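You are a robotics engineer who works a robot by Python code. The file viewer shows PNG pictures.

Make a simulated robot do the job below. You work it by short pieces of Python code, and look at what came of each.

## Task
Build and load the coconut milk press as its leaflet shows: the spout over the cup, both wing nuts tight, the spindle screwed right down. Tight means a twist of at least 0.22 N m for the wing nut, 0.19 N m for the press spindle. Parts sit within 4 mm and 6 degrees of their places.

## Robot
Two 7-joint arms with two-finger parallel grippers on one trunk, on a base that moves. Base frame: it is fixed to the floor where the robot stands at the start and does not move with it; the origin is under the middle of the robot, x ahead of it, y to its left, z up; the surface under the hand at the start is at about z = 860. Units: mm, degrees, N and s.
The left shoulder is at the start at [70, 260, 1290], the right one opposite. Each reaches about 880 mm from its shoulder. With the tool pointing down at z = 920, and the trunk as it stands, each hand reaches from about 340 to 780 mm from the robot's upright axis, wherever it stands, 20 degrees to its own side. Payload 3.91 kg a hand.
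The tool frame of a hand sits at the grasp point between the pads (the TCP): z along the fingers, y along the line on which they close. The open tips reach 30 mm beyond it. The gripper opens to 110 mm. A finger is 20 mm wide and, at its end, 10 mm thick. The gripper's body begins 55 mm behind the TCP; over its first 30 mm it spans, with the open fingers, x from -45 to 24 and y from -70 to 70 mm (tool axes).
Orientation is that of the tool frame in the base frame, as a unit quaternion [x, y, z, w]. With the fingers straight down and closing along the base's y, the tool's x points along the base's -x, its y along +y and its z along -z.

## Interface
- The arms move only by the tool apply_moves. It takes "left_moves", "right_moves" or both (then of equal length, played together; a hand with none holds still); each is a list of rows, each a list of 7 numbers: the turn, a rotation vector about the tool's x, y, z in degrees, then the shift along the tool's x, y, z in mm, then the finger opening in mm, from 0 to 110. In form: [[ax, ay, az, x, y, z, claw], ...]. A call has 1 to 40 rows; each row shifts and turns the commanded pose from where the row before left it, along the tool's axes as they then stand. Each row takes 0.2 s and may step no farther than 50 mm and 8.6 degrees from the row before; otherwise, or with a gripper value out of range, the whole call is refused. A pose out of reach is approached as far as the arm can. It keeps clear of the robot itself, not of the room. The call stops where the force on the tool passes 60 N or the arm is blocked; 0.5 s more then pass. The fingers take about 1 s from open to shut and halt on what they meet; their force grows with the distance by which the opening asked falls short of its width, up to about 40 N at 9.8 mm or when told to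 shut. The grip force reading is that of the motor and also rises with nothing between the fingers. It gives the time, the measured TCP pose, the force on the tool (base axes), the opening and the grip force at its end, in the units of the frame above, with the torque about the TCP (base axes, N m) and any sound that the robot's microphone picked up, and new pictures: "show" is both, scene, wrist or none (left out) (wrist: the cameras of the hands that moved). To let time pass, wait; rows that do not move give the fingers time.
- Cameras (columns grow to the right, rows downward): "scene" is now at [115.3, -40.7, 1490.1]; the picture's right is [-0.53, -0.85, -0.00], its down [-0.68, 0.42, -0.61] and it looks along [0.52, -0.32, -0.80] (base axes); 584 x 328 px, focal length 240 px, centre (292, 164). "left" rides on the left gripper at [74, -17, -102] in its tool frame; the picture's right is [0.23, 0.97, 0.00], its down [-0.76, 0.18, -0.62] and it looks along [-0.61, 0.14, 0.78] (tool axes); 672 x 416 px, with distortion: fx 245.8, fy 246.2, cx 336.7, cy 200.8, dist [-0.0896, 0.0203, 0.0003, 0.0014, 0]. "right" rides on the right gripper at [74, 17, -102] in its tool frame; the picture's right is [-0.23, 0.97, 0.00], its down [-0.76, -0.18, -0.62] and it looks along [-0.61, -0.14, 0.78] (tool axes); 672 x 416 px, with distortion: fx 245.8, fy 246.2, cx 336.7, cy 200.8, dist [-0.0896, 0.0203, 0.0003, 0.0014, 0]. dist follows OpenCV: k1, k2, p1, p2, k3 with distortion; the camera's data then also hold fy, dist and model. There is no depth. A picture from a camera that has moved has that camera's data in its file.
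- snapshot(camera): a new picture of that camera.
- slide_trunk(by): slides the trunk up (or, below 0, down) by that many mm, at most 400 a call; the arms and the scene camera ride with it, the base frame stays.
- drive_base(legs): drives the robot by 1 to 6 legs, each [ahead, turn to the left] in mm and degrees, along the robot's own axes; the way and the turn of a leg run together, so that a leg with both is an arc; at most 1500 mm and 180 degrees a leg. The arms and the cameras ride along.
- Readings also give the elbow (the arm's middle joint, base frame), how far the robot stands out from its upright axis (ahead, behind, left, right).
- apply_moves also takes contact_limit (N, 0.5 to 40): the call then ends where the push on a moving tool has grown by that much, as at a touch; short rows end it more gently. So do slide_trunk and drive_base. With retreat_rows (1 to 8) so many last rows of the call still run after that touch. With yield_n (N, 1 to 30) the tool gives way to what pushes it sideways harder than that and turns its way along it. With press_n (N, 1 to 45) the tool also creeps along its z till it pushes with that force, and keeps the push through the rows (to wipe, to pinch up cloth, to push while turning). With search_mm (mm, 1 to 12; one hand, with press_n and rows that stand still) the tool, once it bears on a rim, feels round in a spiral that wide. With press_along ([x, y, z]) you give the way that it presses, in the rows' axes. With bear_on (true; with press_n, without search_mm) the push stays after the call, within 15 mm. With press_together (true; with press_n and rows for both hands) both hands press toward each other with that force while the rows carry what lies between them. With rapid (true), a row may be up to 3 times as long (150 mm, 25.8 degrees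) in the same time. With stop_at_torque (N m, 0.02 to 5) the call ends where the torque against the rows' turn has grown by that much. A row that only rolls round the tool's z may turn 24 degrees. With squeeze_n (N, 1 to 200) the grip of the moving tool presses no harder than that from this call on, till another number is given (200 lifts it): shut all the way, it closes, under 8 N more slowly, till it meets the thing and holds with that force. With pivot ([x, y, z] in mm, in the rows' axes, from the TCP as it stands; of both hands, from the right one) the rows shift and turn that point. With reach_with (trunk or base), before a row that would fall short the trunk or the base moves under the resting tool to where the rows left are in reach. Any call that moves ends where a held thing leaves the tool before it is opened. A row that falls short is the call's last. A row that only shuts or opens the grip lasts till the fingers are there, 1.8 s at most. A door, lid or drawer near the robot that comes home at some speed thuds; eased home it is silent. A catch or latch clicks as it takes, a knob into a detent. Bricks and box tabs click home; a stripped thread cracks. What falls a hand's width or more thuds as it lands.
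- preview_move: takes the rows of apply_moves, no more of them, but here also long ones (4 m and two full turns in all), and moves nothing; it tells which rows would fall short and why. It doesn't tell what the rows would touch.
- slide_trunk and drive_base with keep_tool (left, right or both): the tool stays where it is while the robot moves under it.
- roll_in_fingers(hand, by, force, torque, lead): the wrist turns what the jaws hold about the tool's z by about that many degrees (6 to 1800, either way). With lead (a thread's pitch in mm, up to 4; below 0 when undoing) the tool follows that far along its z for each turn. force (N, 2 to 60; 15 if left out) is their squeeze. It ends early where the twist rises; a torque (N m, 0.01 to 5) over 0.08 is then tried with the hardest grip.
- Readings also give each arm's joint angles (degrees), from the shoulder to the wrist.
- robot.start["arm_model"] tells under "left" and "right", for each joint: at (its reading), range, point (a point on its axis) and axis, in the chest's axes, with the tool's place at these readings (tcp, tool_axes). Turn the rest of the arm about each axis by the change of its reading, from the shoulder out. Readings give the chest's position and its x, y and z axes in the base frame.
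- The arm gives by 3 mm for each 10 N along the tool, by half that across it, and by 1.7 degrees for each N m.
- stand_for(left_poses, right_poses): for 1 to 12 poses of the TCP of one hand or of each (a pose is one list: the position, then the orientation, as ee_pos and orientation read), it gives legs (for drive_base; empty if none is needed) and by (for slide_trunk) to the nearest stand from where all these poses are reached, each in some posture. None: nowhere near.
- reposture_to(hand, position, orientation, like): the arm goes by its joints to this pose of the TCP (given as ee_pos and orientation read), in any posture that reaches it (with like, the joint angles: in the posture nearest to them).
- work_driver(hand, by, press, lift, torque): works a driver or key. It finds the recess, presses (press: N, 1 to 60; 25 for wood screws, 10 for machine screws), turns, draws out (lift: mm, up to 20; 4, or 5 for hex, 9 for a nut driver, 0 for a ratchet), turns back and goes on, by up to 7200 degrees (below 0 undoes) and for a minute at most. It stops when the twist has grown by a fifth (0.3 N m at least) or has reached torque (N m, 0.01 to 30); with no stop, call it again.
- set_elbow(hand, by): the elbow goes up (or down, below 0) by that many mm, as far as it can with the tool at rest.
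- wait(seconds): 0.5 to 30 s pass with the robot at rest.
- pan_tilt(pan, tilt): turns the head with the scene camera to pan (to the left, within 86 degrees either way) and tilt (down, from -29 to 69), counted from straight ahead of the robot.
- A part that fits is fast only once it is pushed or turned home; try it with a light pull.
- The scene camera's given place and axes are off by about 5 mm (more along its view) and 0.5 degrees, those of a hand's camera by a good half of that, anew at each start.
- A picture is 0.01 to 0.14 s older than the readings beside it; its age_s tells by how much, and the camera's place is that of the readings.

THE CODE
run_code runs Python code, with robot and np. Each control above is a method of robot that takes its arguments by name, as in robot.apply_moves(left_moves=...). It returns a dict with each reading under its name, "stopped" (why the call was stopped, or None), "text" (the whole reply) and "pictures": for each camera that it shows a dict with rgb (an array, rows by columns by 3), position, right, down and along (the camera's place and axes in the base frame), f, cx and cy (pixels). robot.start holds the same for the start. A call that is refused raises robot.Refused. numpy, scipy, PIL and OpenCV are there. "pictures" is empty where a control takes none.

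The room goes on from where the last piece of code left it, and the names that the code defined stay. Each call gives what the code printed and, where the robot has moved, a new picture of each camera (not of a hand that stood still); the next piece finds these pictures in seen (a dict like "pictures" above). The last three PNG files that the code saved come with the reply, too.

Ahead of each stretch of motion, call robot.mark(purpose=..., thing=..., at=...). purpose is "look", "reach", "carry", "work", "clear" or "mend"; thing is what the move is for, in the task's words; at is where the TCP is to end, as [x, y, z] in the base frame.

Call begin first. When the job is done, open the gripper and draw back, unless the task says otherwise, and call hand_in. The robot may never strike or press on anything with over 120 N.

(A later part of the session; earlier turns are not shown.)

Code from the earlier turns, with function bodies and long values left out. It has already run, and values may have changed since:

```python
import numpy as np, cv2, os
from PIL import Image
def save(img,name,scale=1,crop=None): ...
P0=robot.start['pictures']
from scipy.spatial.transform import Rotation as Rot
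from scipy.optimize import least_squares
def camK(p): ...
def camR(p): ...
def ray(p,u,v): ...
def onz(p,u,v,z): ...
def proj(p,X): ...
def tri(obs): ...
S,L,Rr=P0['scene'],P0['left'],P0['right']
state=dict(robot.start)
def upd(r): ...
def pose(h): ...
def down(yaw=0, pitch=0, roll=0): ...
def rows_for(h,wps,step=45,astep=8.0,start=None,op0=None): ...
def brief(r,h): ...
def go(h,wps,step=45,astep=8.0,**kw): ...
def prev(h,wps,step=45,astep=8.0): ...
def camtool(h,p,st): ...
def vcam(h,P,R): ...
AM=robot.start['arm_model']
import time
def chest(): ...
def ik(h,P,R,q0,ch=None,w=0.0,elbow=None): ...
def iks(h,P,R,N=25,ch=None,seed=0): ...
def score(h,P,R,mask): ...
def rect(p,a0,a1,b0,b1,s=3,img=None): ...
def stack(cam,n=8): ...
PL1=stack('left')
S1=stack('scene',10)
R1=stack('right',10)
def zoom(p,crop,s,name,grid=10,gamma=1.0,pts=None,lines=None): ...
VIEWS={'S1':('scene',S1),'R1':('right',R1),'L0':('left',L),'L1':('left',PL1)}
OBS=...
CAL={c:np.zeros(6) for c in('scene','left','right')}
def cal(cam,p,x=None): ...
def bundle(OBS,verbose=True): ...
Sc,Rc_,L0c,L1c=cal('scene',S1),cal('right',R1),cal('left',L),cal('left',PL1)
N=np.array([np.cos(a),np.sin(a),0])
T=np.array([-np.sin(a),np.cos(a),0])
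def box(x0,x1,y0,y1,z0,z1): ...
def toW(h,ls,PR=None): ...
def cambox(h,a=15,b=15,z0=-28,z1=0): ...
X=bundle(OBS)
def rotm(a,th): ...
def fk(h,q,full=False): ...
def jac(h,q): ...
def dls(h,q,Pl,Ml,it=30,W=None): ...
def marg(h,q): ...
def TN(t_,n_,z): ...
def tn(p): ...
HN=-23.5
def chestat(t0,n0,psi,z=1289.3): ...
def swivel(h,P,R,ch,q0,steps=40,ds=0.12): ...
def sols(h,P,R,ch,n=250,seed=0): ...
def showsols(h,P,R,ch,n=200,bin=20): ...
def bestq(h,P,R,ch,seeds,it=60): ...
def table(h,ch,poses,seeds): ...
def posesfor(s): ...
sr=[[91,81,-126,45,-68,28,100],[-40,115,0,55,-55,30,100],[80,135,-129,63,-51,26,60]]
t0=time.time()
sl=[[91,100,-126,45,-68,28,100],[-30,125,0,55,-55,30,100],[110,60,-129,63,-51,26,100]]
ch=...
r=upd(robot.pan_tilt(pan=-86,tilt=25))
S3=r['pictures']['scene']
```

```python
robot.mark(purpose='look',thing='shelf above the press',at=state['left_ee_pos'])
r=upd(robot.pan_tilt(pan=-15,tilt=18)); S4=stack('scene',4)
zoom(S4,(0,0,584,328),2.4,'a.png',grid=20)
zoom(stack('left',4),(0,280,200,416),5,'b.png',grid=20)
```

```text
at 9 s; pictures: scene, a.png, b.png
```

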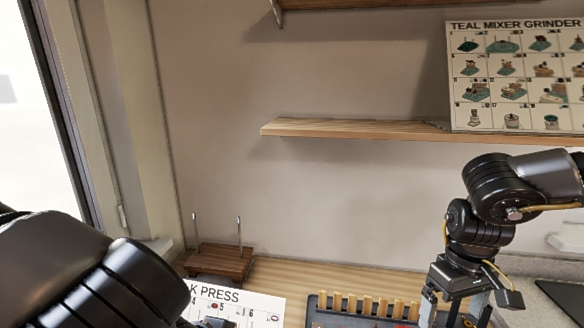

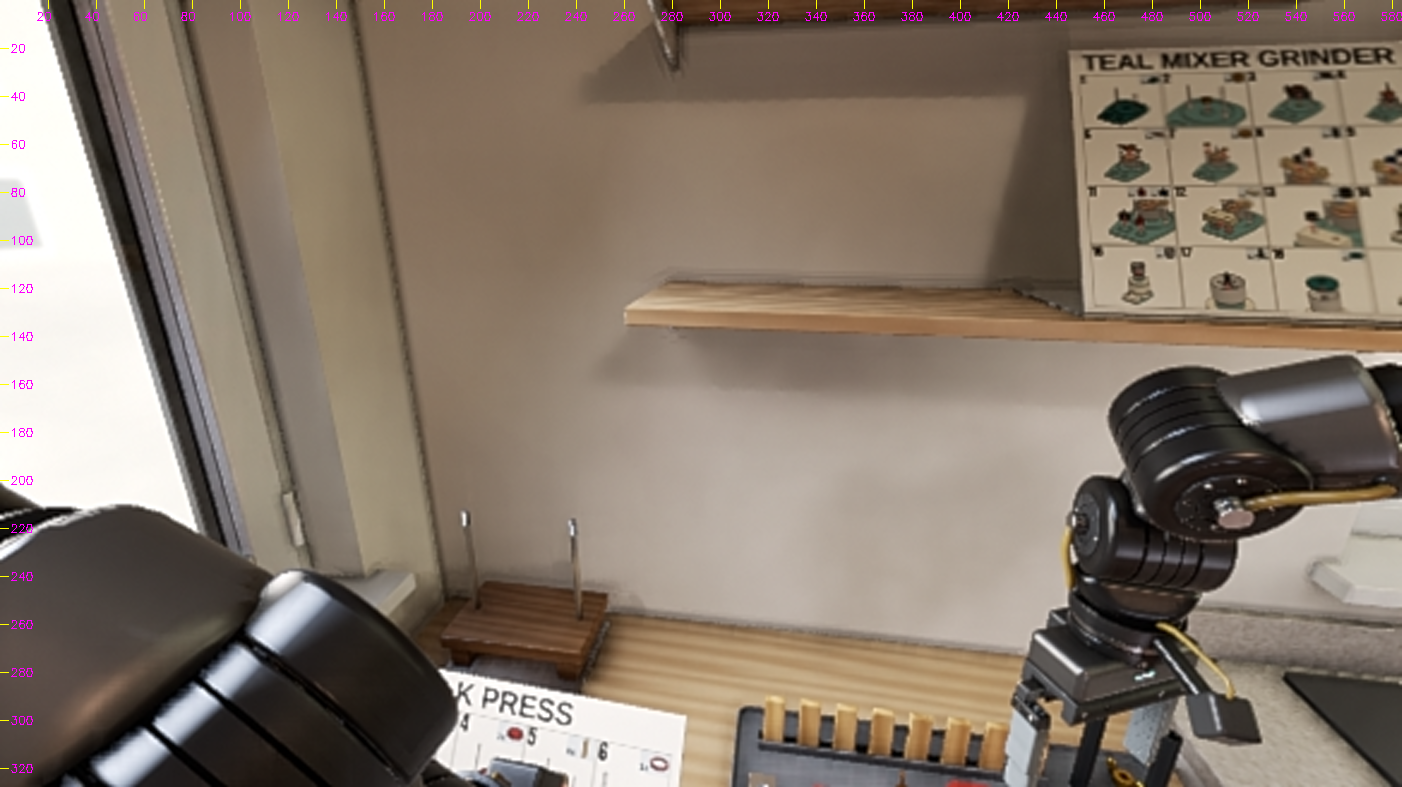

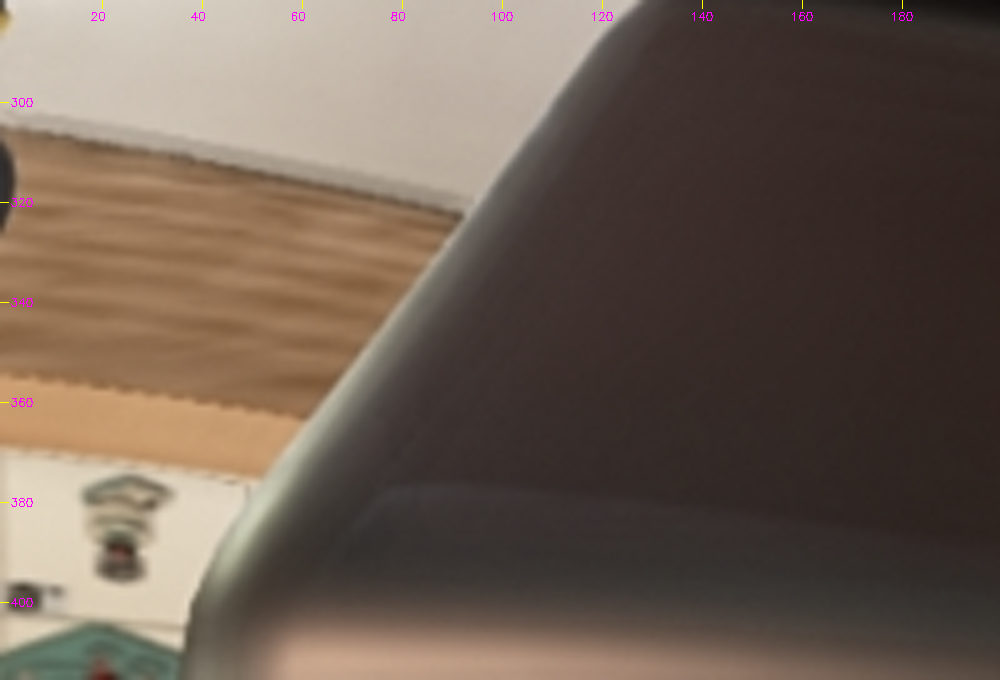

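```python
S4c=cal('scene',S4)
def onplane(p,u,v,nv,d):
    o,r=ray(p,u,v); return o+r*(d-o@nv)/(r@nv)
sb=onplane(S4c,278.5,117,N,981); print('shelf back-left top',tn(sb))
sf=onz(S4c,260.3,129,sb[2]); print('front-left top',tn(sf),'bottom',tn(onplane(S4c,260.5,135,N,sf@N)), 'front right',tn(onz(S4c,584,135.5,sb[2])))
print('underside at wall from left cam',tn(onplane(L1c,50,314,N,981)),tn(onz(L1c,30,358,onplane(L1c,50,314,N,981)[2])))
print('upper',tn(onplane(S4c,283,11,N,981)),tn(onplane(S4c,281,29,N,981)))
print('sill',[ (tn(a[0]),a[1]) for a in (tri([(S4c,173,239),(Sc,83.5,105),(Rc_,646,300)]),tri([(S4c,173,239),(Rc_,646,300)]),tri([(S4c,173,239),(Rc_,659,311)]))], tn(onplane(S4c,166,237.5,T,628)),tn(onplane(Sc,77,98.5,T,628)))
zoom(S4,(140,195,280,300),9,'a.png',grid=10)
```

```text
shelf back-left top [ 202.2  981.  1439.4]
front-left top [ 199.6  732.  1439.4] bottom [ 199.6  732.  1424. ] front right [-552.9  776.1 1439.4]
underside at wall from left cam [-517.2  981.  1424.9] [-299.   749.3 1424.9]
upper [ 184.  981. 1764.] [ 190.7  981.  1714.6]
sill [(array([589.7, 843.9, 981.3]), [array([-0.5,  2.2]), array([-0.7, -1.2]), array([-0. ,  1.8])]), (array([590.6, 845.2, 982.7]), [array([-0.5,  1.7]), array([0.3, 2.7])]), (array([ 573. ,  829.8, 1007.1]), [array([ 0.3, -1. ]), array([-0.2, -1.7])])] [628.  860.4 982.3] [628.  886.7 973.8]
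at 9 s; pictures: a.png
```

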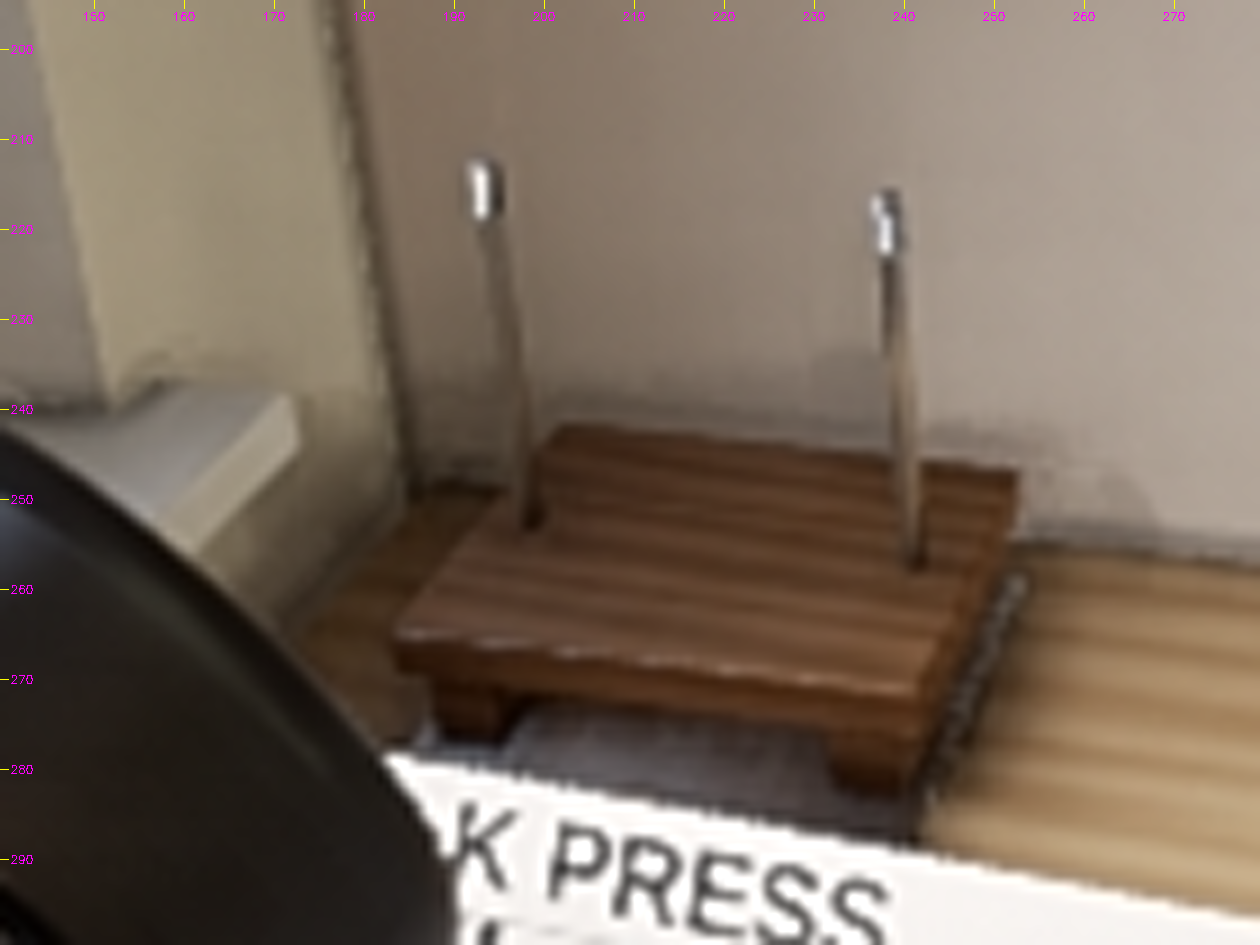

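```python
robot.mark(purpose='reach',thing='cup',at=[319,-581,900])
r=upd(robot.pan_tilt(pan=70,tilt=42))
r=upd(robot.drive_base(legs=[[43.6,-123.5]])); print(r['text'])
def base():
    cp,cR=chest(); return tn(cp), np.degrees(np.arctan2(cR[1,0],cR[0,0]))-HN
print(base())
```

```text
time: 16.2
left_ee_pos: [-203.1, -372.9, 1160.4]
left_orientation: [0.926, 0.249, -0.28, 0.045]
left_contact_force: [0.2, -0.2, -0.1]
left_moment: [-0.02, 0.01, 0.01]
left_opening: 110.1
left_finger_force: 0.0
left_joint angles: [126.9, 2.7, -104.4, 135.4, -60.6, -15.1, -164.3]
left_elbow: [23.1, -483.9, 1512.3]
right_ee_pos: [-550.3, -154.2, 1140.5]
right_orientation: [0.875, 0.483, 0.0, 0.001]
right_contact_force: [0.3, -0.1, -0.4]
right_moment: [0.02, -0.02, 0.0]
right_opening: 110.1
right_finger_force: 0.0
right_joint angles: [-29.0, 131.1, 23.8, 125.2, -59.2, 21.6, 150.2]
right_elbow: [-554.7, 67.2, 1499.7]
trunk travel left (down, up): [-800.0, 140.0]
robot x, y, heading: [13.9, -32.7, -122.2]
stands out: [461.0, 284.0, 327.0, 621.0]
chest position: [16.9, -31.1, 1290.1]
chest axes: [[-0.5326, -0.8464, 0.0], [0.8464, -0.5326, 0.0003], [-0.0003, 0.0002, 1.0]]
head pan, tilt: [69.9, 42.0]
(array([ -21.8,   27.9, 1290.1]), np.float64(-98.68029081276883))
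at 16 s; pictures: scene, right, left
```

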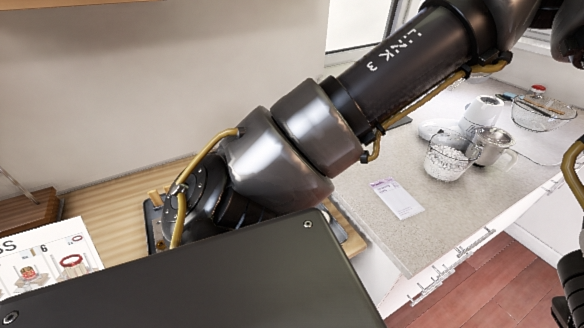

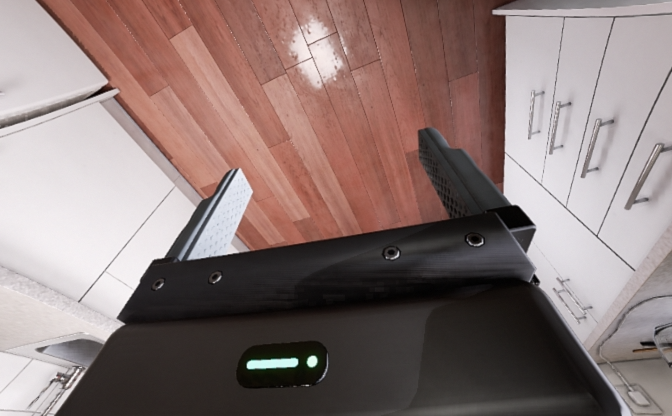

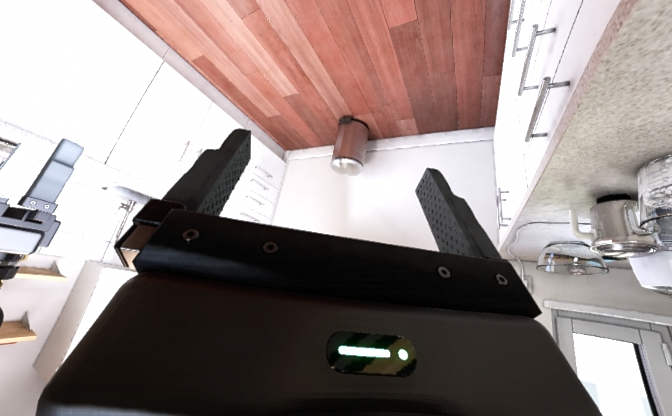

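```python
Rn=cal('right',r['pictures']['right'])
print('opposite cabinet',tn(onz(Rn,190,195,0)),tn(onz(Rn,105,92,0)),tn(onz(Rn,55,10,0)))
from scipy.ndimage import map_coordinates, gaussian_filter
def prep(p,sig=0.7):
    im=np.sqrt(p['rgb'].astype(float)/255)*255
    return np.stack([gaussian_filter(im[...,c],sig) for c in range(3)],-1)
def samp(im,uv):
    return np.stack([map_coordinates(im[...,c],[uv[...,1],uv[...,0]],order=3,mode='nearest',prefilter=False) for c in range(3)],-1)
def circ(c,r,n=48,a0=0,a1=360):
    a=np.radians(np.linspace(a0,a1,n+1)); return np.array(c,float)+r*np.stack([np.cos(a),np.sin(a),0*a],1)
def poly(c,R,ang,n=8):
    a=np.radians(ang+360/n*(np.arange(n+1)+.5)); return np.array(c,float)+R/np.cos(np.pi/n)*np.stack([np.cos(a),np.sin(a),0*a],1)
def fitpts(model,x0,obs):
    # obs: list of (cam, curve index, [(u,v),...]); least squares on the distance to the projected curve
    def f(x):
        cs=model(x); out=[]
        for p,i,uv in obs:
            c=proj(p,cs[i]); a=c[:-1]; d=c[1:]-a
            for q in np.array(uv,float):
                s=np.clip(((q-a)*d).sum(1)/(d*d).sum(1),0,1); e=q-(a+s[:,None]*d); k=np.argmin((e*e).sum(1))
                out.append(np.sign(np.cross(d[k],e[k]))*np.linalg.norm(e[k]))
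        return np.array(out)
    s=least_squares(f,x0); print('fit',np.round(s.x,2).tolist(),'rms %.2f'%np.sqrt(np.mean(s.fun**2))); return s.x
Sc,Rc_,L0c,L1c=cal('scene',S1),cal('right',R1),cal('left',L),cal('left',PL1)
cupm=lambda x:[circ([x[0],x[1],x[2]],x[3],120),circ([x[0],x[1],856],x[4],120)]
xc=fitpts(cupm,[319,-581,913,27,25],[(Rc_,0,[(163.5,42),(180,23.2),(200,32.5),(209.2,54),(192,72.8),(172,62),(168.5,28),(205,67)]),(Rc_,1,[(222,48),(215,31),(219,61)]),(Sc,0,[(395.5,158),(405,153),(414.3,163),(405,166.3)]),(Sc,1,[(392,169),(400,175),(395,173)])])
ch=chest()
for yaw in(-30,-45):
  for z in (1020,915):
    print(yaw,z,bestq('left',[xc[0],xc[1],z],down(HN+yaw),ch,[[91,60,-126,100,-60,10,130],[-30,130,10,110,-55,20,140],[130,40,-120,110,-60,10,140]]))
```

```text
Traceback (most recent call last):
  File "code26", line 2, in <module>
    Rn=cal('right',r['pictures']['right'])
                   ~~~~~~~~~~~~~^^^^^^^^^
KeyError: 'right'
at 16 s; pictures: none, as the robot has not moved
```

```python
Rn=cal('right',robot.snapshot(camera='right')['pictures']['right'])
print('opposite cabinet',tn(onz(Rn,190,195,0)),tn(onz(Rn,105,92,0)),tn(onz(Rn,55,10,0)))
from scipy.ndimage import map_coordinates, gaussian_filter
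def circ(c,r,n=48,a0=0,a1=360):
    a=np.radians(np.linspace(a0,a1,n+1)); return np.array(c,float)+r*np.stack([np.cos(a),np.sin(a),0*a],1)
def poly(c,R,ang,n=8):
    a=np.radians(ang+360/n*(np.arange(n+1)+.5)); return np.array(c,float)+R/np.cos(np.pi/n)*np.stack([np.cos(a),np.sin(a),0*a],1)
def fitpts(model,x0,obs):
    def f(x):
        cs=model(x); out=[]
        for p,i,uv in obs:
            c=proj(p,cs[i]); a=c[:-1]; d=c[1:]-a
            for q in np.array(uv,float):
                s=np.clip(((q-a)*d).sum(1)/(d*d).sum(1),0,1); e=q-(a+s[:,None]*d); k=np.argmin((e*e).sum(1))
                out.append(np.sign(d[k,0]*e[k,1]-d[k,1]*e[k,0])*np.linalg.norm(e[k]))
        return np.array(out)
    s=least_squares(f,x0); print('fit',np.round(s.x,2).tolist(),'rms %.2f'%np.sqrt(np.mean(s.fun**2))); return s.x
Sc,Rc_,L0c,L1c=cal('scene',S1),cal('right',R1),cal('left',L),cal('left',PL1)
cupm=lambda x:[circ([x[0],x[1],x[2]],x[3],120),circ([x[0],x[1],856],x[4],120)]
xc=fitpts(cupm,[319,-581,913,27,25],[(Rc_,0,[(163.5,42),(180,23.2),(200,32.5),(209.2,54),(192,72.8),(172,62),(168.5,28),(205,67)]),(Rc_,1,[(222,48),(215,31),(219,61)]),(Sc,0,[(395.5,158),(405,153),(414.3,163),(405,166.3)]),(Sc,1,[(392,169),(400,175),(395,173)])])
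ch=chest()
for yaw in(-30,-45):
  for z in (1020,915):
    print(yaw,z,bestq('left',[xc[0],xc[1],z],down(HN+yaw),ch,[[91,60,-126,100,-60,10,130],[-30,130,10,110,-55,20,140],[130,40,-120,110,-60,10,140]]))
```

```text
opposite cabinet [ -810.1 -1662.2     0. ] [ -112.7 -1619.8     0. ] [  202.  -1514.9     0. ]
fit [320.56, -586.24, 905.64, 27.99, 26.01] rms 0.55
-30 1020 (np.float64(-15.82133005840734), array([ 139. ,   92.3, -137.6,  120.6,  -92.1,   -0.8,  187.8]), 7)
-30 915 (np.float64(-7.654373147384973), array([ -7.3,  78.5,  -3.3, 112.1, -84.4, -14.6, 179.7]), 7)
-45 1020 (np.float64(-1.2253168940600005), array([ 27. ,  93.1, -30.9, 121. , -85.2,   0.4, 173.2]), 5)
-45 915 (np.float64(5.3776746823949395), array([ 15.3,  86.7, -36.3, 113.3, -71.8, -11.1, 166.6]), 7)
at 16 s; pictures: none, as the robot has not moved
```

```python
Pc=np.array([320,-584,1000.]); Rcup=down(HN-135)
for s in sols('left',Pc,Rcup,ch,150)[::3]:
    if s[2]>12: print('sw %d'%s[0],np.round(s[1]),'m %d j%d'%(s[2],s[3]),np.round(s[4]))
```

```text
sw 31 [ 99.  12. 104. 121.  72.  -0. 102.] m 12 j5 [-503.  325. 1340.]
sw 37 [104.  13. 109. 121.  65.   1. 101.] m 19 j5 [-497.  334. 1366.]
sw 56 [118.  19. 122. 122.  42.   3.  99.] m 21 j4 [-465.  375. 1438.]
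sw 105 [-30. 131. -28. 123. -20.   4.  90.] m 15 j2 [-315.  545. 1483.]
sw 135 [-12. 109. -16. 122. -56.   2.  85.] m 22 j4 [-238.  623. 1397.]
at 16 s; pictures: none, as the robot has not moved
```

```python
def jpath(h,qa,qb,n=8):
    cp,cR=chest()
    for s in np.linspace(0,1,n+1):
        q=np.array(qa)*(1-s)+np.array(qb)*s; P,M,pts,_=fk(h,q,True)
        print('  tcp',np.round(tn(cR@P+cp)),'toolz',np.round(tn(cR@M[:,2])*100),'elbow',np.round(tn(cR@pts[3]+cp)))
cp,cR=chest()
for seed in ([-12,109,-16,122,-56,2,85],[30,105,-55,122,-62,0,85],[110,80,-135,122,-70,0,85],[60,95,-85,122,-70,0,85]):
    q,e=dls('left',seed,cR.T@(Pc-cp),cR.T@Rcup.as_matrix()); print(q,e,marg('left',q)); jpath('left',state['left_joint angles'],q,6)
```

```text
[-12.3 108.9 -16.  121.8 -56.1   1.6  85.4] 0.01385155995934545 (np.float64(22.150578528025562), 4)
  tcp [-422.  -38. 1161.] toolz [-40. -36. -84.] elbow [-433.  216. 1512.]
  tcp [-423.  -35. 1140.] toolz [-12. -56. -82.] elbow [-497.  323. 1377.]
  tcp [-460.   24. 1099.] toolz [ -5. -69. -72.] elbow [-471.  435. 1246.]
  tcp [-484.  139. 1028.] toolz [-10. -69. -72.] elbow [-379.  538. 1176.]
  tcp [-465.  291.  967.] toolz [-15. -54. -83.] elbow [-273.  614. 1196.]
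  tcp [-423.  436.  960.] toolz [-11. -29. -95.] elbow [-215.  645. 1288.]
  tcp [-408.  526. 1000.] toolz [  -0.    0. -100.] elbow [-237.  623. 1396.]
[ 29.7  92.4 -37.5 120.6 -82.2  -2.1  82.8] 0.0006167632702559902 (np.float64(1.790220574030954), 5)
  tcp [-422.  -38. 1161.] toolz [-40. -36. -84.] elbow [-433.  216. 1512.]
  tcp [-445.  -22. 1152.] toolz [-26. -47. -84.] elbow [-486.  307. 1419.]
  tcp [-485.   33. 1123.] toolz [-19. -53. -83.] elbow [-487.  400. 1321.]
  tcp [-513.  128. 1070.] toolz [-17. -51. -84.] elbow [-439.  490. 1244.]
  tcp [-509.  254. 1013.] toolz [-16. -41. -90.] elbow [-359.  567. 1211.]
  tcp [-467.  395.  982.] toolz [-10. -24. -97.] elbow [-274.  621. 1232.]
  tcp [-408.  526. 1000.] toolz [  -0.    0. -100.] elbow [-210.  646. 1300.]
[ 125.6   91.9 -129.6  120.3  -87.1   -3.    82.4] 0.0013330098657016508 (np.float64(-3.0838830835620996), 5)
  tcp [-422.  -38. 1161.] toolz [-40. -36. -84.] elbow [-433.  216. 1512.]
  tcp [-509.   47. 1181.] toolz [-50. -26. -83.] elbow [-442.  314. 1503.]
  tcp [-563.  156. 1181.] toolz [-53. -12. -84.] elbow [-430.  410. 1480.]
  tcp [-578.  274. 1159.] toolz [-48.  -0. -88.] elbow [-398.  496. 1443.]
  tcp [-554.  384. 1118.] toolz [-35.   7. -93.] elbow [-348.  567. 1395.]
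  tcp [-495.  472. 1063.] toolz [-19.   8. -98.] elbow [-283.  619. 1340.]
  tcp [-408.  526. 1000.] toolz [  -0.    0. -100.] elbow [-208.  646. 1281.]
[ 67.9  91.5 -73.8 120.4 -84.6  -2.5  82.6] 0.0005530749190192097 (np.float64(-0.5766804081971344), 5)
  tcp [-422.  -38. 1161.] toolz [-40. -36. -84.] elbow [-433.  216. 1512.]
  tcp [-470.    2. 1159.] toolz [-36. -39. -85.] elbow [-471.  308. 1454.]
  tcp [-514.   72. 1136.] toolz [-32. -38. -87.] elbow [-475.  400. 1388.]
  tcp [-539.  167. 1094.] toolz [-28. -32. -90.] elbow [-443.  486. 1327.]
  tcp [-532.  282. 1047.] toolz [-22. -24. -95.] elbow [-381.  559. 1285.]
  tcp [-487.  406. 1010.] toolz [-13. -13. -98.] elbow [-299.  615. 1271.]
  tcp [-408.  526. 1000.] toolz [  -0.    0. -100.] elbow [-209.  646. 1291.]
at 16 s; pictures: none, as the robot has not moved
```

```python
Pc=np.array([320,-584,1040.])
q,e=dls('left',[-10,113,-20,122,-58,8,85],cR.T@(Pc-cp),cR.T@Rcup.as_matrix()); print(q,e,marg('left',q)); jpath('left',state['left_joint angles'],q,6)
robot.mark(purpose='reach',thing='cup',at=[320,-584,915])
r=upd(robot.reposture_to(hand='left',position=Pc.tolist(),orientation=Rcup.as_quat().tolist(),like=q.tolist())); brief(r,'left'); print(tn(np.array(state['left_elbow'])))
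LOG={}
def shot(name,n=6):
    p=stack('left',n); p['P'],p['R']=pose('left'); p['open']=state['left_opening']; LOG[name]=p; VIEWS[name]=('left',p); return cal('left',p)
c=shot('cup0')
zoom(c,(100,0,560,260),3,'a.png',grid=20,lines=cupm(xc))
```

```text
[ -6.2 114.  -18.7 123.7 -56.3   6.8  86.7] 0.017442685148242328 (np.float64(20.276077365752073), 4)
  tcp [-422.  -38. 1161.] toolz [-40. -36. -84.] elbow [-433.  216. 1512.]
  tcp [-426.  -28. 1143.] toolz [-13. -55. -82.] elbow [-494.  329. 1383.]
  tcp [-462.   36. 1104.] toolz [ -5. -68. -74.] elbow [-468.  445. 1258.]
  tcp [-484.  153. 1040.] toolz [-10. -68. -73.] elbow [-374.  549. 1193.]
  tcp [-464.  303.  989.] toolz [-15. -54. -83.] elbow [-267.  622. 1218.]
  tcp [-423.  443.  992.] toolz [-11. -29. -95.] elbow [-207.  646. 1316.]
  tcp [-408.  526. 1040.] toolz [  -0.    0. -100.] elbow [-227.  614. 1431.]
left t 21.4 pos [ 321.  -584.6 1039.8] yaw -158.4 z [-0.002, -0.002, -1.0] F [-0.9, -0.3, 0.2] M [-0.02, -0.02, -0.01] open 110.1 grip 0.1 J [-5.3, 113.1, -18.2, 123.9, -57.9, 6.6, 86.7] stopped None
[-224.9  616.4 1425.4]
at 21 s; pictures: scene, left, a.png
```

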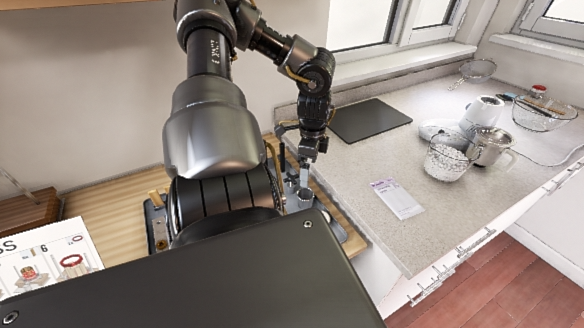

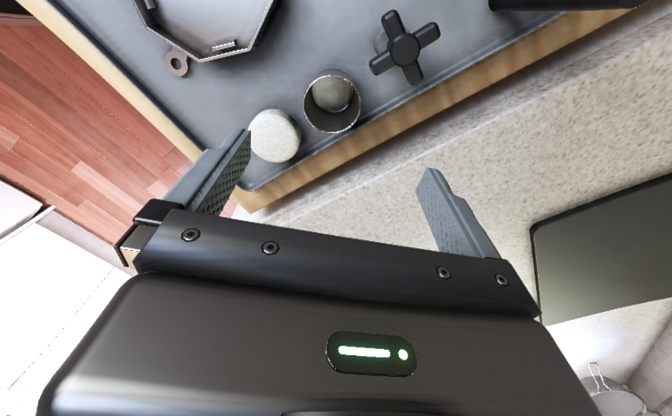

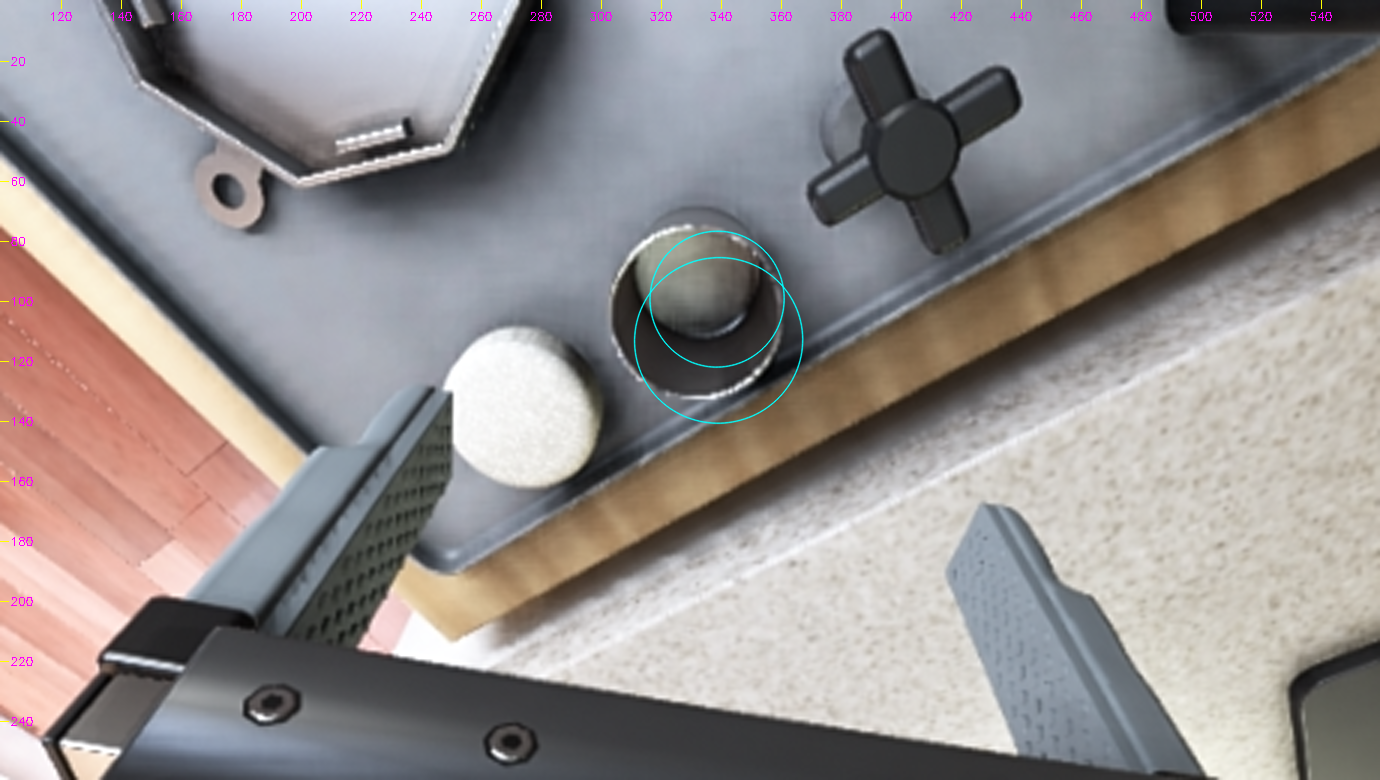

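```python
p=LOG['cup0']; print('cam in tool',camtool('left',p,state)[0], np.round(camtool('left',p,state)[1].T,3).tolist())
def tips(op): return np.array([[10,-op/2,30],[-10,-op/2,30],[10,op/2,30],[-10,op/2,30]],float)
tw=p['R'].apply(tips(110.1))+p['P']
print('raw',proj(p,tw).tolist()); print('cal',proj(c,tw).tolist())
for cam in (p,c): print('spin',onz(cam,404,50,924.6),'cup',onz(cam,332.3,103.5,910),'lug2',onz(cam,176,62,860),'w2',onz(cam,273,136,876))
print('before: spin',X['spin'],'lug2',onz(Sc,378.5,207,860),'w2',onz(Sc,413.3,188,876))
a=zoom(p,(225,115,275,175),12,None,grid=10,pts=tw); b=zoom(p,(400,150,450,210),12,None,grid=10,pts=tw)
Image.fromarray(np.hstack([a,b])).save('a.png')
a=zoom(R1,(215,155,265,215),12,None,grid=10,pts=Rot.from_quat(robot.start['right_orientation']).apply(tips(110.1))+robot.start['right_ee_pos']); b=zoom(R1,(400,115,450,175),12,None,grid=10,pts=Rot.from_quat(robot.start['right_orientation']).apply(tips(110.1))+robot.start['right_ee_pos'])
Image.fromarray(np.hstack([a,b])).save('b.png')
```

```text
cam in tool [  73.7  -17.6 -104.5] [[0.226, 0.974, -0.0], [-0.764, 0.177, -0.62], [-0.604, 0.14, 0.785]]
raw [[248.44289635680673, 128.88314631382096], [247.8486824632358, 158.88559000951716], [425.52511212023825, 166.2914080627326], [412.81084569017696, 191.10947575695582]]
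cal [[254.98810020165317, 135.90825977238416], [254.04593707691038, 164.01139743264628], [422.99060744295934, 170.3719345997267], [411.0787463372408, 193.8137369409893]]
spin [ 394.5 -597.7  924.6] cup [ 323.5 -577.4  910. ] lug2 [ 255.6 -421.   860. ] w2 [ 245.2 -546.4  876. ]
spin [ 399.6 -594.8  924.6] cup [ 327.  -573.8  910. ] lug2 [ 258.9 -414.5  860. ] w2 [ 247.7 -542.   876. ]
before: spin [ 395.2 -604.9  924.6] lug2 [ 255.1 -429.3  860. ] w2 [ 243.1 -553.6  876. ]
at 21 s; pictures: a.png, b.png
```

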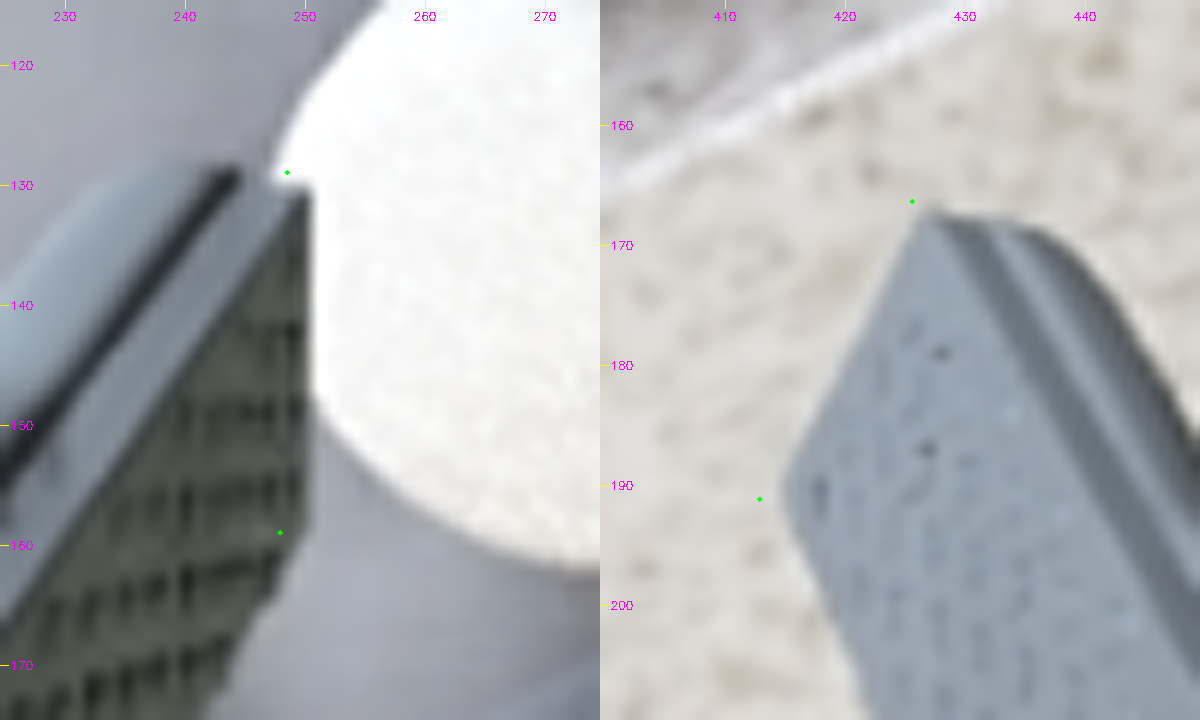

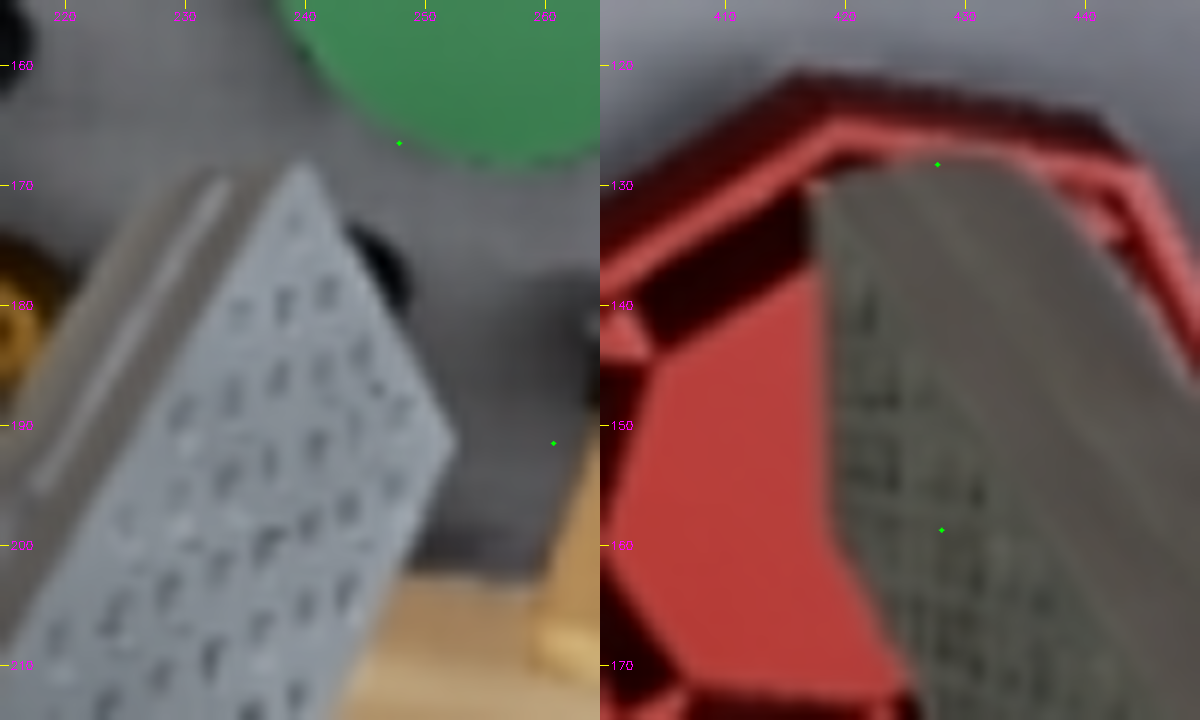

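```python
CT={'left':[camtool('left',L,robot.start),camtool('left',LOG['cup0'],state)],'right':[camtool('right',P0['right'],robot.start),camtool('right',robot.snapshot(camera='right')['pictures']['right'],state)]}
print([np.round(c[0],2).tolist() for c in CT['left']],[np.round(c[0],2).tolist() for c in CT['right']])
def meanCT(h):
    return np.mean([c[0] for c in CT[h]],0), Rot.from_matrix([c[1] for c in CT[h]]).mean().as_matrix()
CAM={h:meanCT(h) for h in CT}
TIPS={'left':[(110.1,[(250.5,130.2),(250.3,158.5),(426.8,167),(414.8,190.3)])],'right':[(110.1,[(239.7,168),(252.7,191.3),(416.8,130),(419,159.5)])]}
OBS['spin'].append(('cup0',403.8,50)); OBS['cuptop'].append(('cup0',332.3,103.5))
OBS['lug2']=[('S1',378.5,207),('cup0',176,62)]; OBS['white2']=[('S1',413.3,188),('cup0',273,136)]
OBS['panv4']=[('R1',260.3,18.5),('cup0',250,49.5),('S1',382,181)]; OBS['panv5']=[('cup0',199.5,61),('S1',382.5,194)]
for k in('ringd','fla','flh','flg','flf','fle'): OBS.pop(k,None)
DRIFT={'cup0':1}
def shift(p,d):
    Rz=Rot.from_euler('z',d[2],degrees=True); q=dict(p)
    q.update(position=Rz.apply(p['position'])+[d[0],d[1],0],right=Rz.apply(p['right']),down=Rz.apply(p['down']),along=Rz.apply(p['along'])); return q
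def bundle(OBS,verbose=True,dsig=(5,5,.5)):
    names=list(OBS); cams=['scene','left','right']; nd=max(DRIFT.values()) if DRIFT else 0
    X0=[tri([(cal(*VIEWS[v]),a,b) for v,a,b in OBS[k]])[0] for k in names]
    sig=np.r_[[4,4,6,.4,.4,.4],[2.5,2.5,3.5,.25,.25,.25],[2.5,2.5,3.5,.25,.25,.25],.7,.7,np.tile(dsig,nd)]; n0=len(sig)
    used={v for k in names for v,_,_ in OBS[k]}
    tc={h:vcam(h,np.zeros(3),Rot.identity()) for h in('left','right')}
    def cams_(x):
        C={}
        for v in used:
            c,p=VIEWS[v]; C[v]=cal(c,p,x[6*cams.index(c):6*cams.index(c)+6])
            if v in DRIFT: C[v]=shift(C[v],x[17+3*DRIFT[v]:20+3*DRIFT[v]])
        return C
    def tipres(x):
        r=[]
        for h in('left','right'):
            for op,uv in TIPS[h]:
                tp=tips(op); tp[:,0]*=1+x[18]/10; tp[:,2]+=x[19]
                r.append((proj(cal(h,tc[h],x[6*cams.index(h):6*cams.index(h)+6]),tp)-uv).ravel())
        return np.concatenate(r)
    def f(x):
        C=cams_(x); r=[x[:n0]/sig,tipres(x)/0.4]
        for i,k in enumerate(names):
            for v,a,b in OBS[k]: r.append((proj(C[v],x[n0+3*i:n0+3+3*i])[0]-[a,b])/0.5)
        return np.concatenate(r)
    s=least_squares(f,np.r_[np.concatenate([CAL[c] for c in cams]),np.zeros(n0-18),np.concatenate(X0)],loss='soft_l1',f_scale=2)
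    for i,c in enumerate(cams): CAL[c]=s.x[6*i:6*i+6]; print(c,np.round(CAL[c],2).tolist())
    print('pad,drift',np.round(s.x[18:n0],2).tolist(),'tips',tipres(s.x),'cost',s.cost)
    out={k:s.x[n0+3*i:n0+3+3*i] for i,k in enumerate(names)}; C=cams_(s.x)
    if verbose:
        for k in names: print(k,out[k],[np.round(proj(C[v],out[k])[0]-[a,b],1).tolist() for v,a,b in OBS[k]])
    return out
X=bundle(OBS)
```

```text
[[72.63, -18.45, -103.85], [73.66, -17.62, -104.5]] [[73.4, 17.1, -102.4], [72.29, 16.63, -103.2]]
scene [-0.95, 0.84, 6.46, 0.04, 0.22, -0.01]
left [-0.28, 2.2, -2.36, 0.6, -0.18, 0.18]
right [5.29, -0.69, -1.99, -0.19, 0.05, 0.26]
pad,drift [-0.47, -1.41, -3.19, 0.01, 0.13] tips [ 0.5 -0.   0.   0.1 -0.2 -0.1 -0.2  0.3  0.2  0.4 -0.   0.6  0.4 -0.3 -0.7 -1.1] cost 50.826640758238796
lrodtop [ 992.9  111.8 1102.2] [[0.0, -0.1], [0.0, -0.1]]
lrodbot [993.6 111.7 929.3] [[0.0, 0.3], [-0.0, 0.2]]
tfr [850.5 -39.8 927.2] [[-0.0, -0.0], [0.0, -0.0]]
tfl [941.2 162.5 924.6] [[0.0, 0.2], [-0.0, 0.2]]
tbl [1068.4  109.1  925.6] [[-0.0, -0.3], [0.0, -0.2]]
barh1 [ 465.8 -165.2  882.6] [[-0.3, -0.1], [-0.0, 0.0], [-0.1, -0.1]]
barh2 [ 621.5 -233.5  880.7] [[0.2, 0.2], [0.1, 0.2]]
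barc1 [ 442.2 -171.4  881.5] [[0.1, 0.5], [-0.2, -0.6], [-0.3, -0.4]]
barc2 [ 454.8 -141.8  881.9] [[0.1, 0.3], [-0.0, -0.3], [0.2, -0.1]]
barnut [ 544.  -198.7  889.6] [[-0.3, 0.4], [0.0, 0.3], [-0.2, -0.1]]
lug1 [ 427.  -423.5  865.9] [[0.2, -0.4], [0.0, -0.0], [-0.2, -0.4], [0.1, 0.4]]
knob [ 440.3 -254.7  893.7] [[0.1, -0.1], [0.1, 0.3], [-0.4, -1.1], [0.0, 0.9]]
green [ 490.  -570.7  870.2] [[-0.0, 0.4], [-0.1, 0.0], [0.0, 0.2]]
wn1 [ 579.2 -398.   870.2] [[-0.2, 0.1], [-0.2, -0.6], [0.3, 0.5], [-0.2, 0.1]]
wn2 [ 523.8 -672.7  873.5] [[0.4, -0.1], [-0.0, -0.6], [0.3, 0.6]]
sl1top [ 484.3 -658.8  988.2] [[-0.1, -0.3], [0.1, 0.2], [-0.2, -0.5]]
sl2top [ 538.6 -622.3  988.2] [[0.2, 0.3], [0.1, 0.2]]
spin [ 393.9 -594.6  929.3] [[0.3, -0.6], [-0.7, -0.9], [0.3, -0.1], [0.0, -0.4]]
ringa [ 463.4 -454.7  880.5] [[-0.1, -0.2], [0.1, 0.2]]
ringb [ 480.7 -418.3  879.9] [[0.1, 0.3], [-0.2, -0.3]]
ringh [ 477.1 -494.9  880.2] [[0.0, 0.1], [-0.0, -0.1]]
white1 [ 366.6 -183.6  880.4] [[0.1, 0.7], [-0.2, 0.3]]
panv1 [ 404.7 -396.2  884.3] [[0.0, -0.3], [1.1, -0.3], [-0.7, 0.1]]
panv2 [ 402.9 -448.3  882.9] [[0.2, 0.3], [0.2, 0.2], [-0.0, -1.0]]
spoutc [ 356.2 -323.3  867.8] [[-0.0, -0.1], [0.1, 0.2], [0.4, -0.1]]
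cuptop [ 321.3 -575.7  909.7] [[-0.1, 0.5], [0.6, 1.1], [-0.2, 1.2]]
s8 [ 560.9 -562.5  940.7] [[-0.0, -0.0], [0.0, 0.0]]
s7 [ 579.  -521.2  941. ] [[0.0, 0.0], [-0.0, -0.0]]
s6 [ 597.6 -480.1  940.4] [[-0.0, -0.1], [0.1, 0.2], [0.1, -0.0]]
s5 [ 616.2 -439.3  939.6] [[0.0, 0.0], [0.0, -0.1], [0.1, -0.1]]
s4 [ 633.7 -397.8  940.4] [[0.0, 0.0], [0.0, -0.1], [0.1, -0.1]]
s3 [ 651.7 -357.3  939.4] [[0.0, 0.1], [0.1, 0.2]]
s2 [ 670.9 -316.3  939.4] [[-0.0, -0.1], [-0.1, -0.1]]
s1 [ 690.3 -276.   938.5] [[0.0, 0.1], [0.1, 0.1]]
ringe [ 571.9 -460.8  880.9] [[0.0, 0.1], [-0.1, -0.2]]
lug2 [ 257.6 -419.7  867. ] [[-0.2, -0.1], [0.0, 0.1]]
white2 [ 245.8 -543.5  879.7] [[-0.1, 0.0], [0.0, 0.0]]
panv4 [ 313.9 -484.3  877.8] [[-0.5, -0.7], [0.2, -0.5], [-0.3, -0.3]]
panv5 [ 278.8 -447.4  884.5] [[0.0, 0.2], [-0.6, -0.2]]
at 21 s; pictures: none, as the robot has not moved
```

```python
c=cal('left',LOG['cup0'])
cupm=lambda x:[circ([x[0],x[1],x[2]],x[3],120),circ([x[0],x[1],860],x[4],120)]
xc=fitpts(cupm,[321,-577,910,27,25],[(c,0,[(303.3,103),(332,74.5),(361,105),(332,132.3),(312,124),(352,83.5),(313,82.5),(352,124)]),(c,1,[(331,68.7),(320,71.5),(343,71.7)])])
Pg=np.array([xc[0],xc[1],912]); Pg[:2]=onz(c,332.2,103.4,910)[:2]; print(Pg)
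r=go('left',[(Pg+[0,0,50],Rcup,85,40),(Pg,Rcup,85,25)],contact_limit=None) if False else go('left',[(Pg+[0,0,50],Rcup,85,40),(Pg,Rcup,85,25)])
print(tn(np.array(state['left_elbow'])))
c=shot('cup1'); print(camtool('left',LOG['cup1'],state)[0])
zoom(c,(130,0,560,260),3,'a.png',grid=20,lines=[circ([Pg[0],Pg[1],910],27)])
```

```text
fit [315.0, -581.25, 879.57, 30.6, 32.9] rms 0.29
[ 324.3 -575.8  912. ]
left t 22.8 pos [ 324.1 -574.4  913. ] yaw -158.4 z [0.0, 0.0, -1.0] F [0.6, -0.1, 0.1] M [0.01, -0.03, -0.03] open 85.1 grip 0.0 J [-38.1, 98.1, 2.8, 116.1, -55.0, -8.9, 79.9] stopped None
    left joints allow a turn about the tool's z of: [260.0, -90.0]
[-246.3  638.8 1314.1]
[  74.3  -15.8 -101.8]
at 23 s; pictures: scene, left, a.png
```

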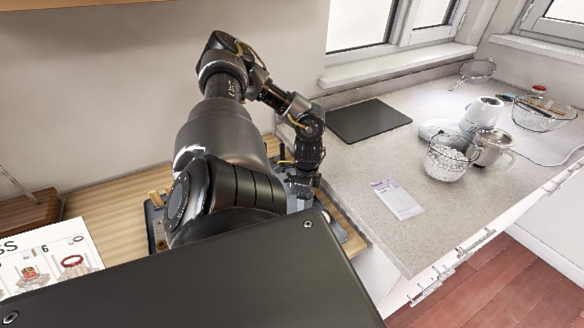

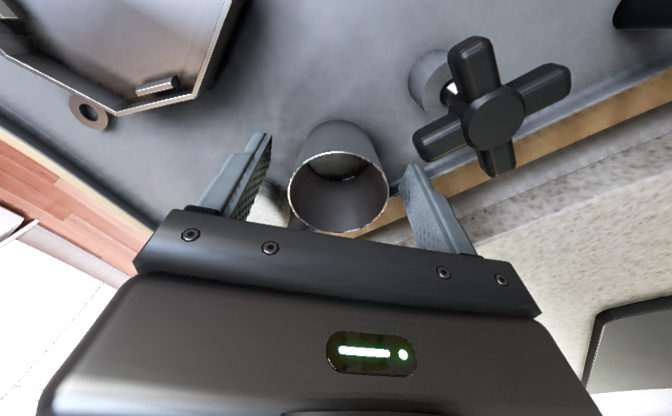

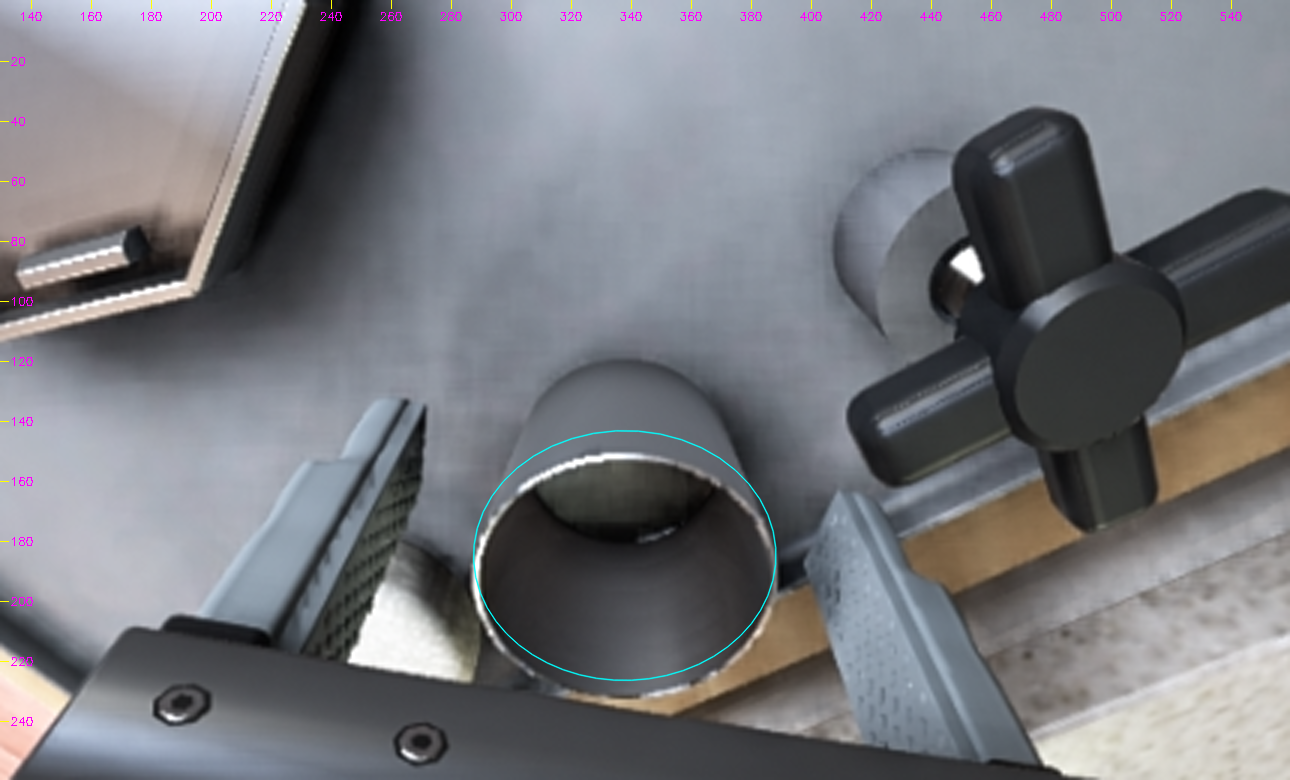

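```python
a,b=LOG['cup0'],LOG['cup1']
print('cmd',Pg-a['P'],'tcp',b['P']-a['P'],'cam',b['position']-a['position'])
def fkw(h):
    cp,cR=chest(); P,M=fk(h,state[h+'_joint angles']); return cR@P+cp, Rot.from_matrix(cR@M)
print('fk-tcp',fkw('left')[0]-b['P'], state['chest position'])
for i in range(3):
    s=robot.snapshot(camera='left'); print(s['pictures']['left']['position'],s.get('left_ee_pos'),s.get('left_joint angles'),s.get('chest position'),s.get('left_orientation'))
print(s['text'])
c0,c1=cal('left',a),cal('left',b)
cupm=lambda x:[circ([x[0],x[1],x[2]],x[3],120),circ([x[0],x[1],x[5]],x[4],120)]
xc=fitpts(cupm,[321,-577,912,27,25,860],[(c0,0,[(303.3,103),(332,74.5),(361,105),(332,132.3),(312,124),(352,83.5),(313,82.5),(352,124)]),(c0,1,[(331,68.7),(320,71.5),(343,71.7)]),
 (c1,0,[(287.7,196),(300,166),(336,151.3),(375,166),(389.3,196),(375,221),(338,232),(300,220)]),(c1,1,[(338,119),(315,126),(360,125.5),(305,137),(371,137)])])
```

```text
cmd [   3.3    8.8 -127.8] tcp [   3.1   10.2 -126.8] cam [   4.2    8.5 -129.3]
fk-tcp [ 0.4  0.1 -0.5] [17.3, -30.7, 1291.6]
[ 387.4 -532.4 1014.8] None None None None
[ 387.4 -532.4 1014.8] None None None None
[ 387.4 -532.4 1014.8] None None None None
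taken
fit [324.41, -575.9, 916.95, 26.05, 24.6, 869.98] rms 0.59
at 23 s; pictures: none, as the robot has not moved
```

```python
CTL=[camtool('left',LOG[k],{'left_ee_pos':LOG[k]['P'],'left_orientation':LOG[k]['R'].as_quat()}) for k in LOG]
def grip(h,op,n=1,**kw):
    r=upd(robot.apply_moves(**{h+'_moves':[[0,0,0,0,0,0,op]]*n},**kw)); brief(r,h); return r
r=grip('left',0,squeeze_n=20)
P,R=pose('left')
robot.mark(purpose='carry',thing='cup',at=TN(426,771,910).tolist())
wps=[(P+[0,0,60],R,0,30),(TN(-300,640,1020),down(HN-100),0,35)]
rr=prev('left',wps)
if 'every row' in rr['text'] and state['left_opening']>40:
    r=go('left',wps); print(tn(np.array(state['left_elbow'])))
    c=shot('cup2')
```

```text
left t 25.1 pos [ 324.  -574.8  912.7] yaw -158.4 z [0.0, 0.0, -1.0] F [-0.6, 0.8, 0.8] M [-0.03, -0.02, 0.0] open 52.9 grip 19.0 J [-38.0, 98.0, 2.8, 116.1, -55.0, -9.0, 79.9] stopped None
    left joints allow a turn about the tool's z of: [260.0, -90.0]
7 every row is in reach
left t 27.1 pos [ 466.4 -533.2 1021.9] yaw -123.8 z [0.003, 0.006, -1.0] F [-0.2, -0.1, -1.3] M [0.0, 0.02, -0.01] open 52.5 grip 19.3 J [13.3, 122.5, -63.5, 117.5, -35.8, 9.9, 98.4] stopped None
    left joints allow a turn about the tool's z of: [280.0, -70.0]
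[-152.4  611.4 1468.6]
at 27 s; pictures: scene, left
```

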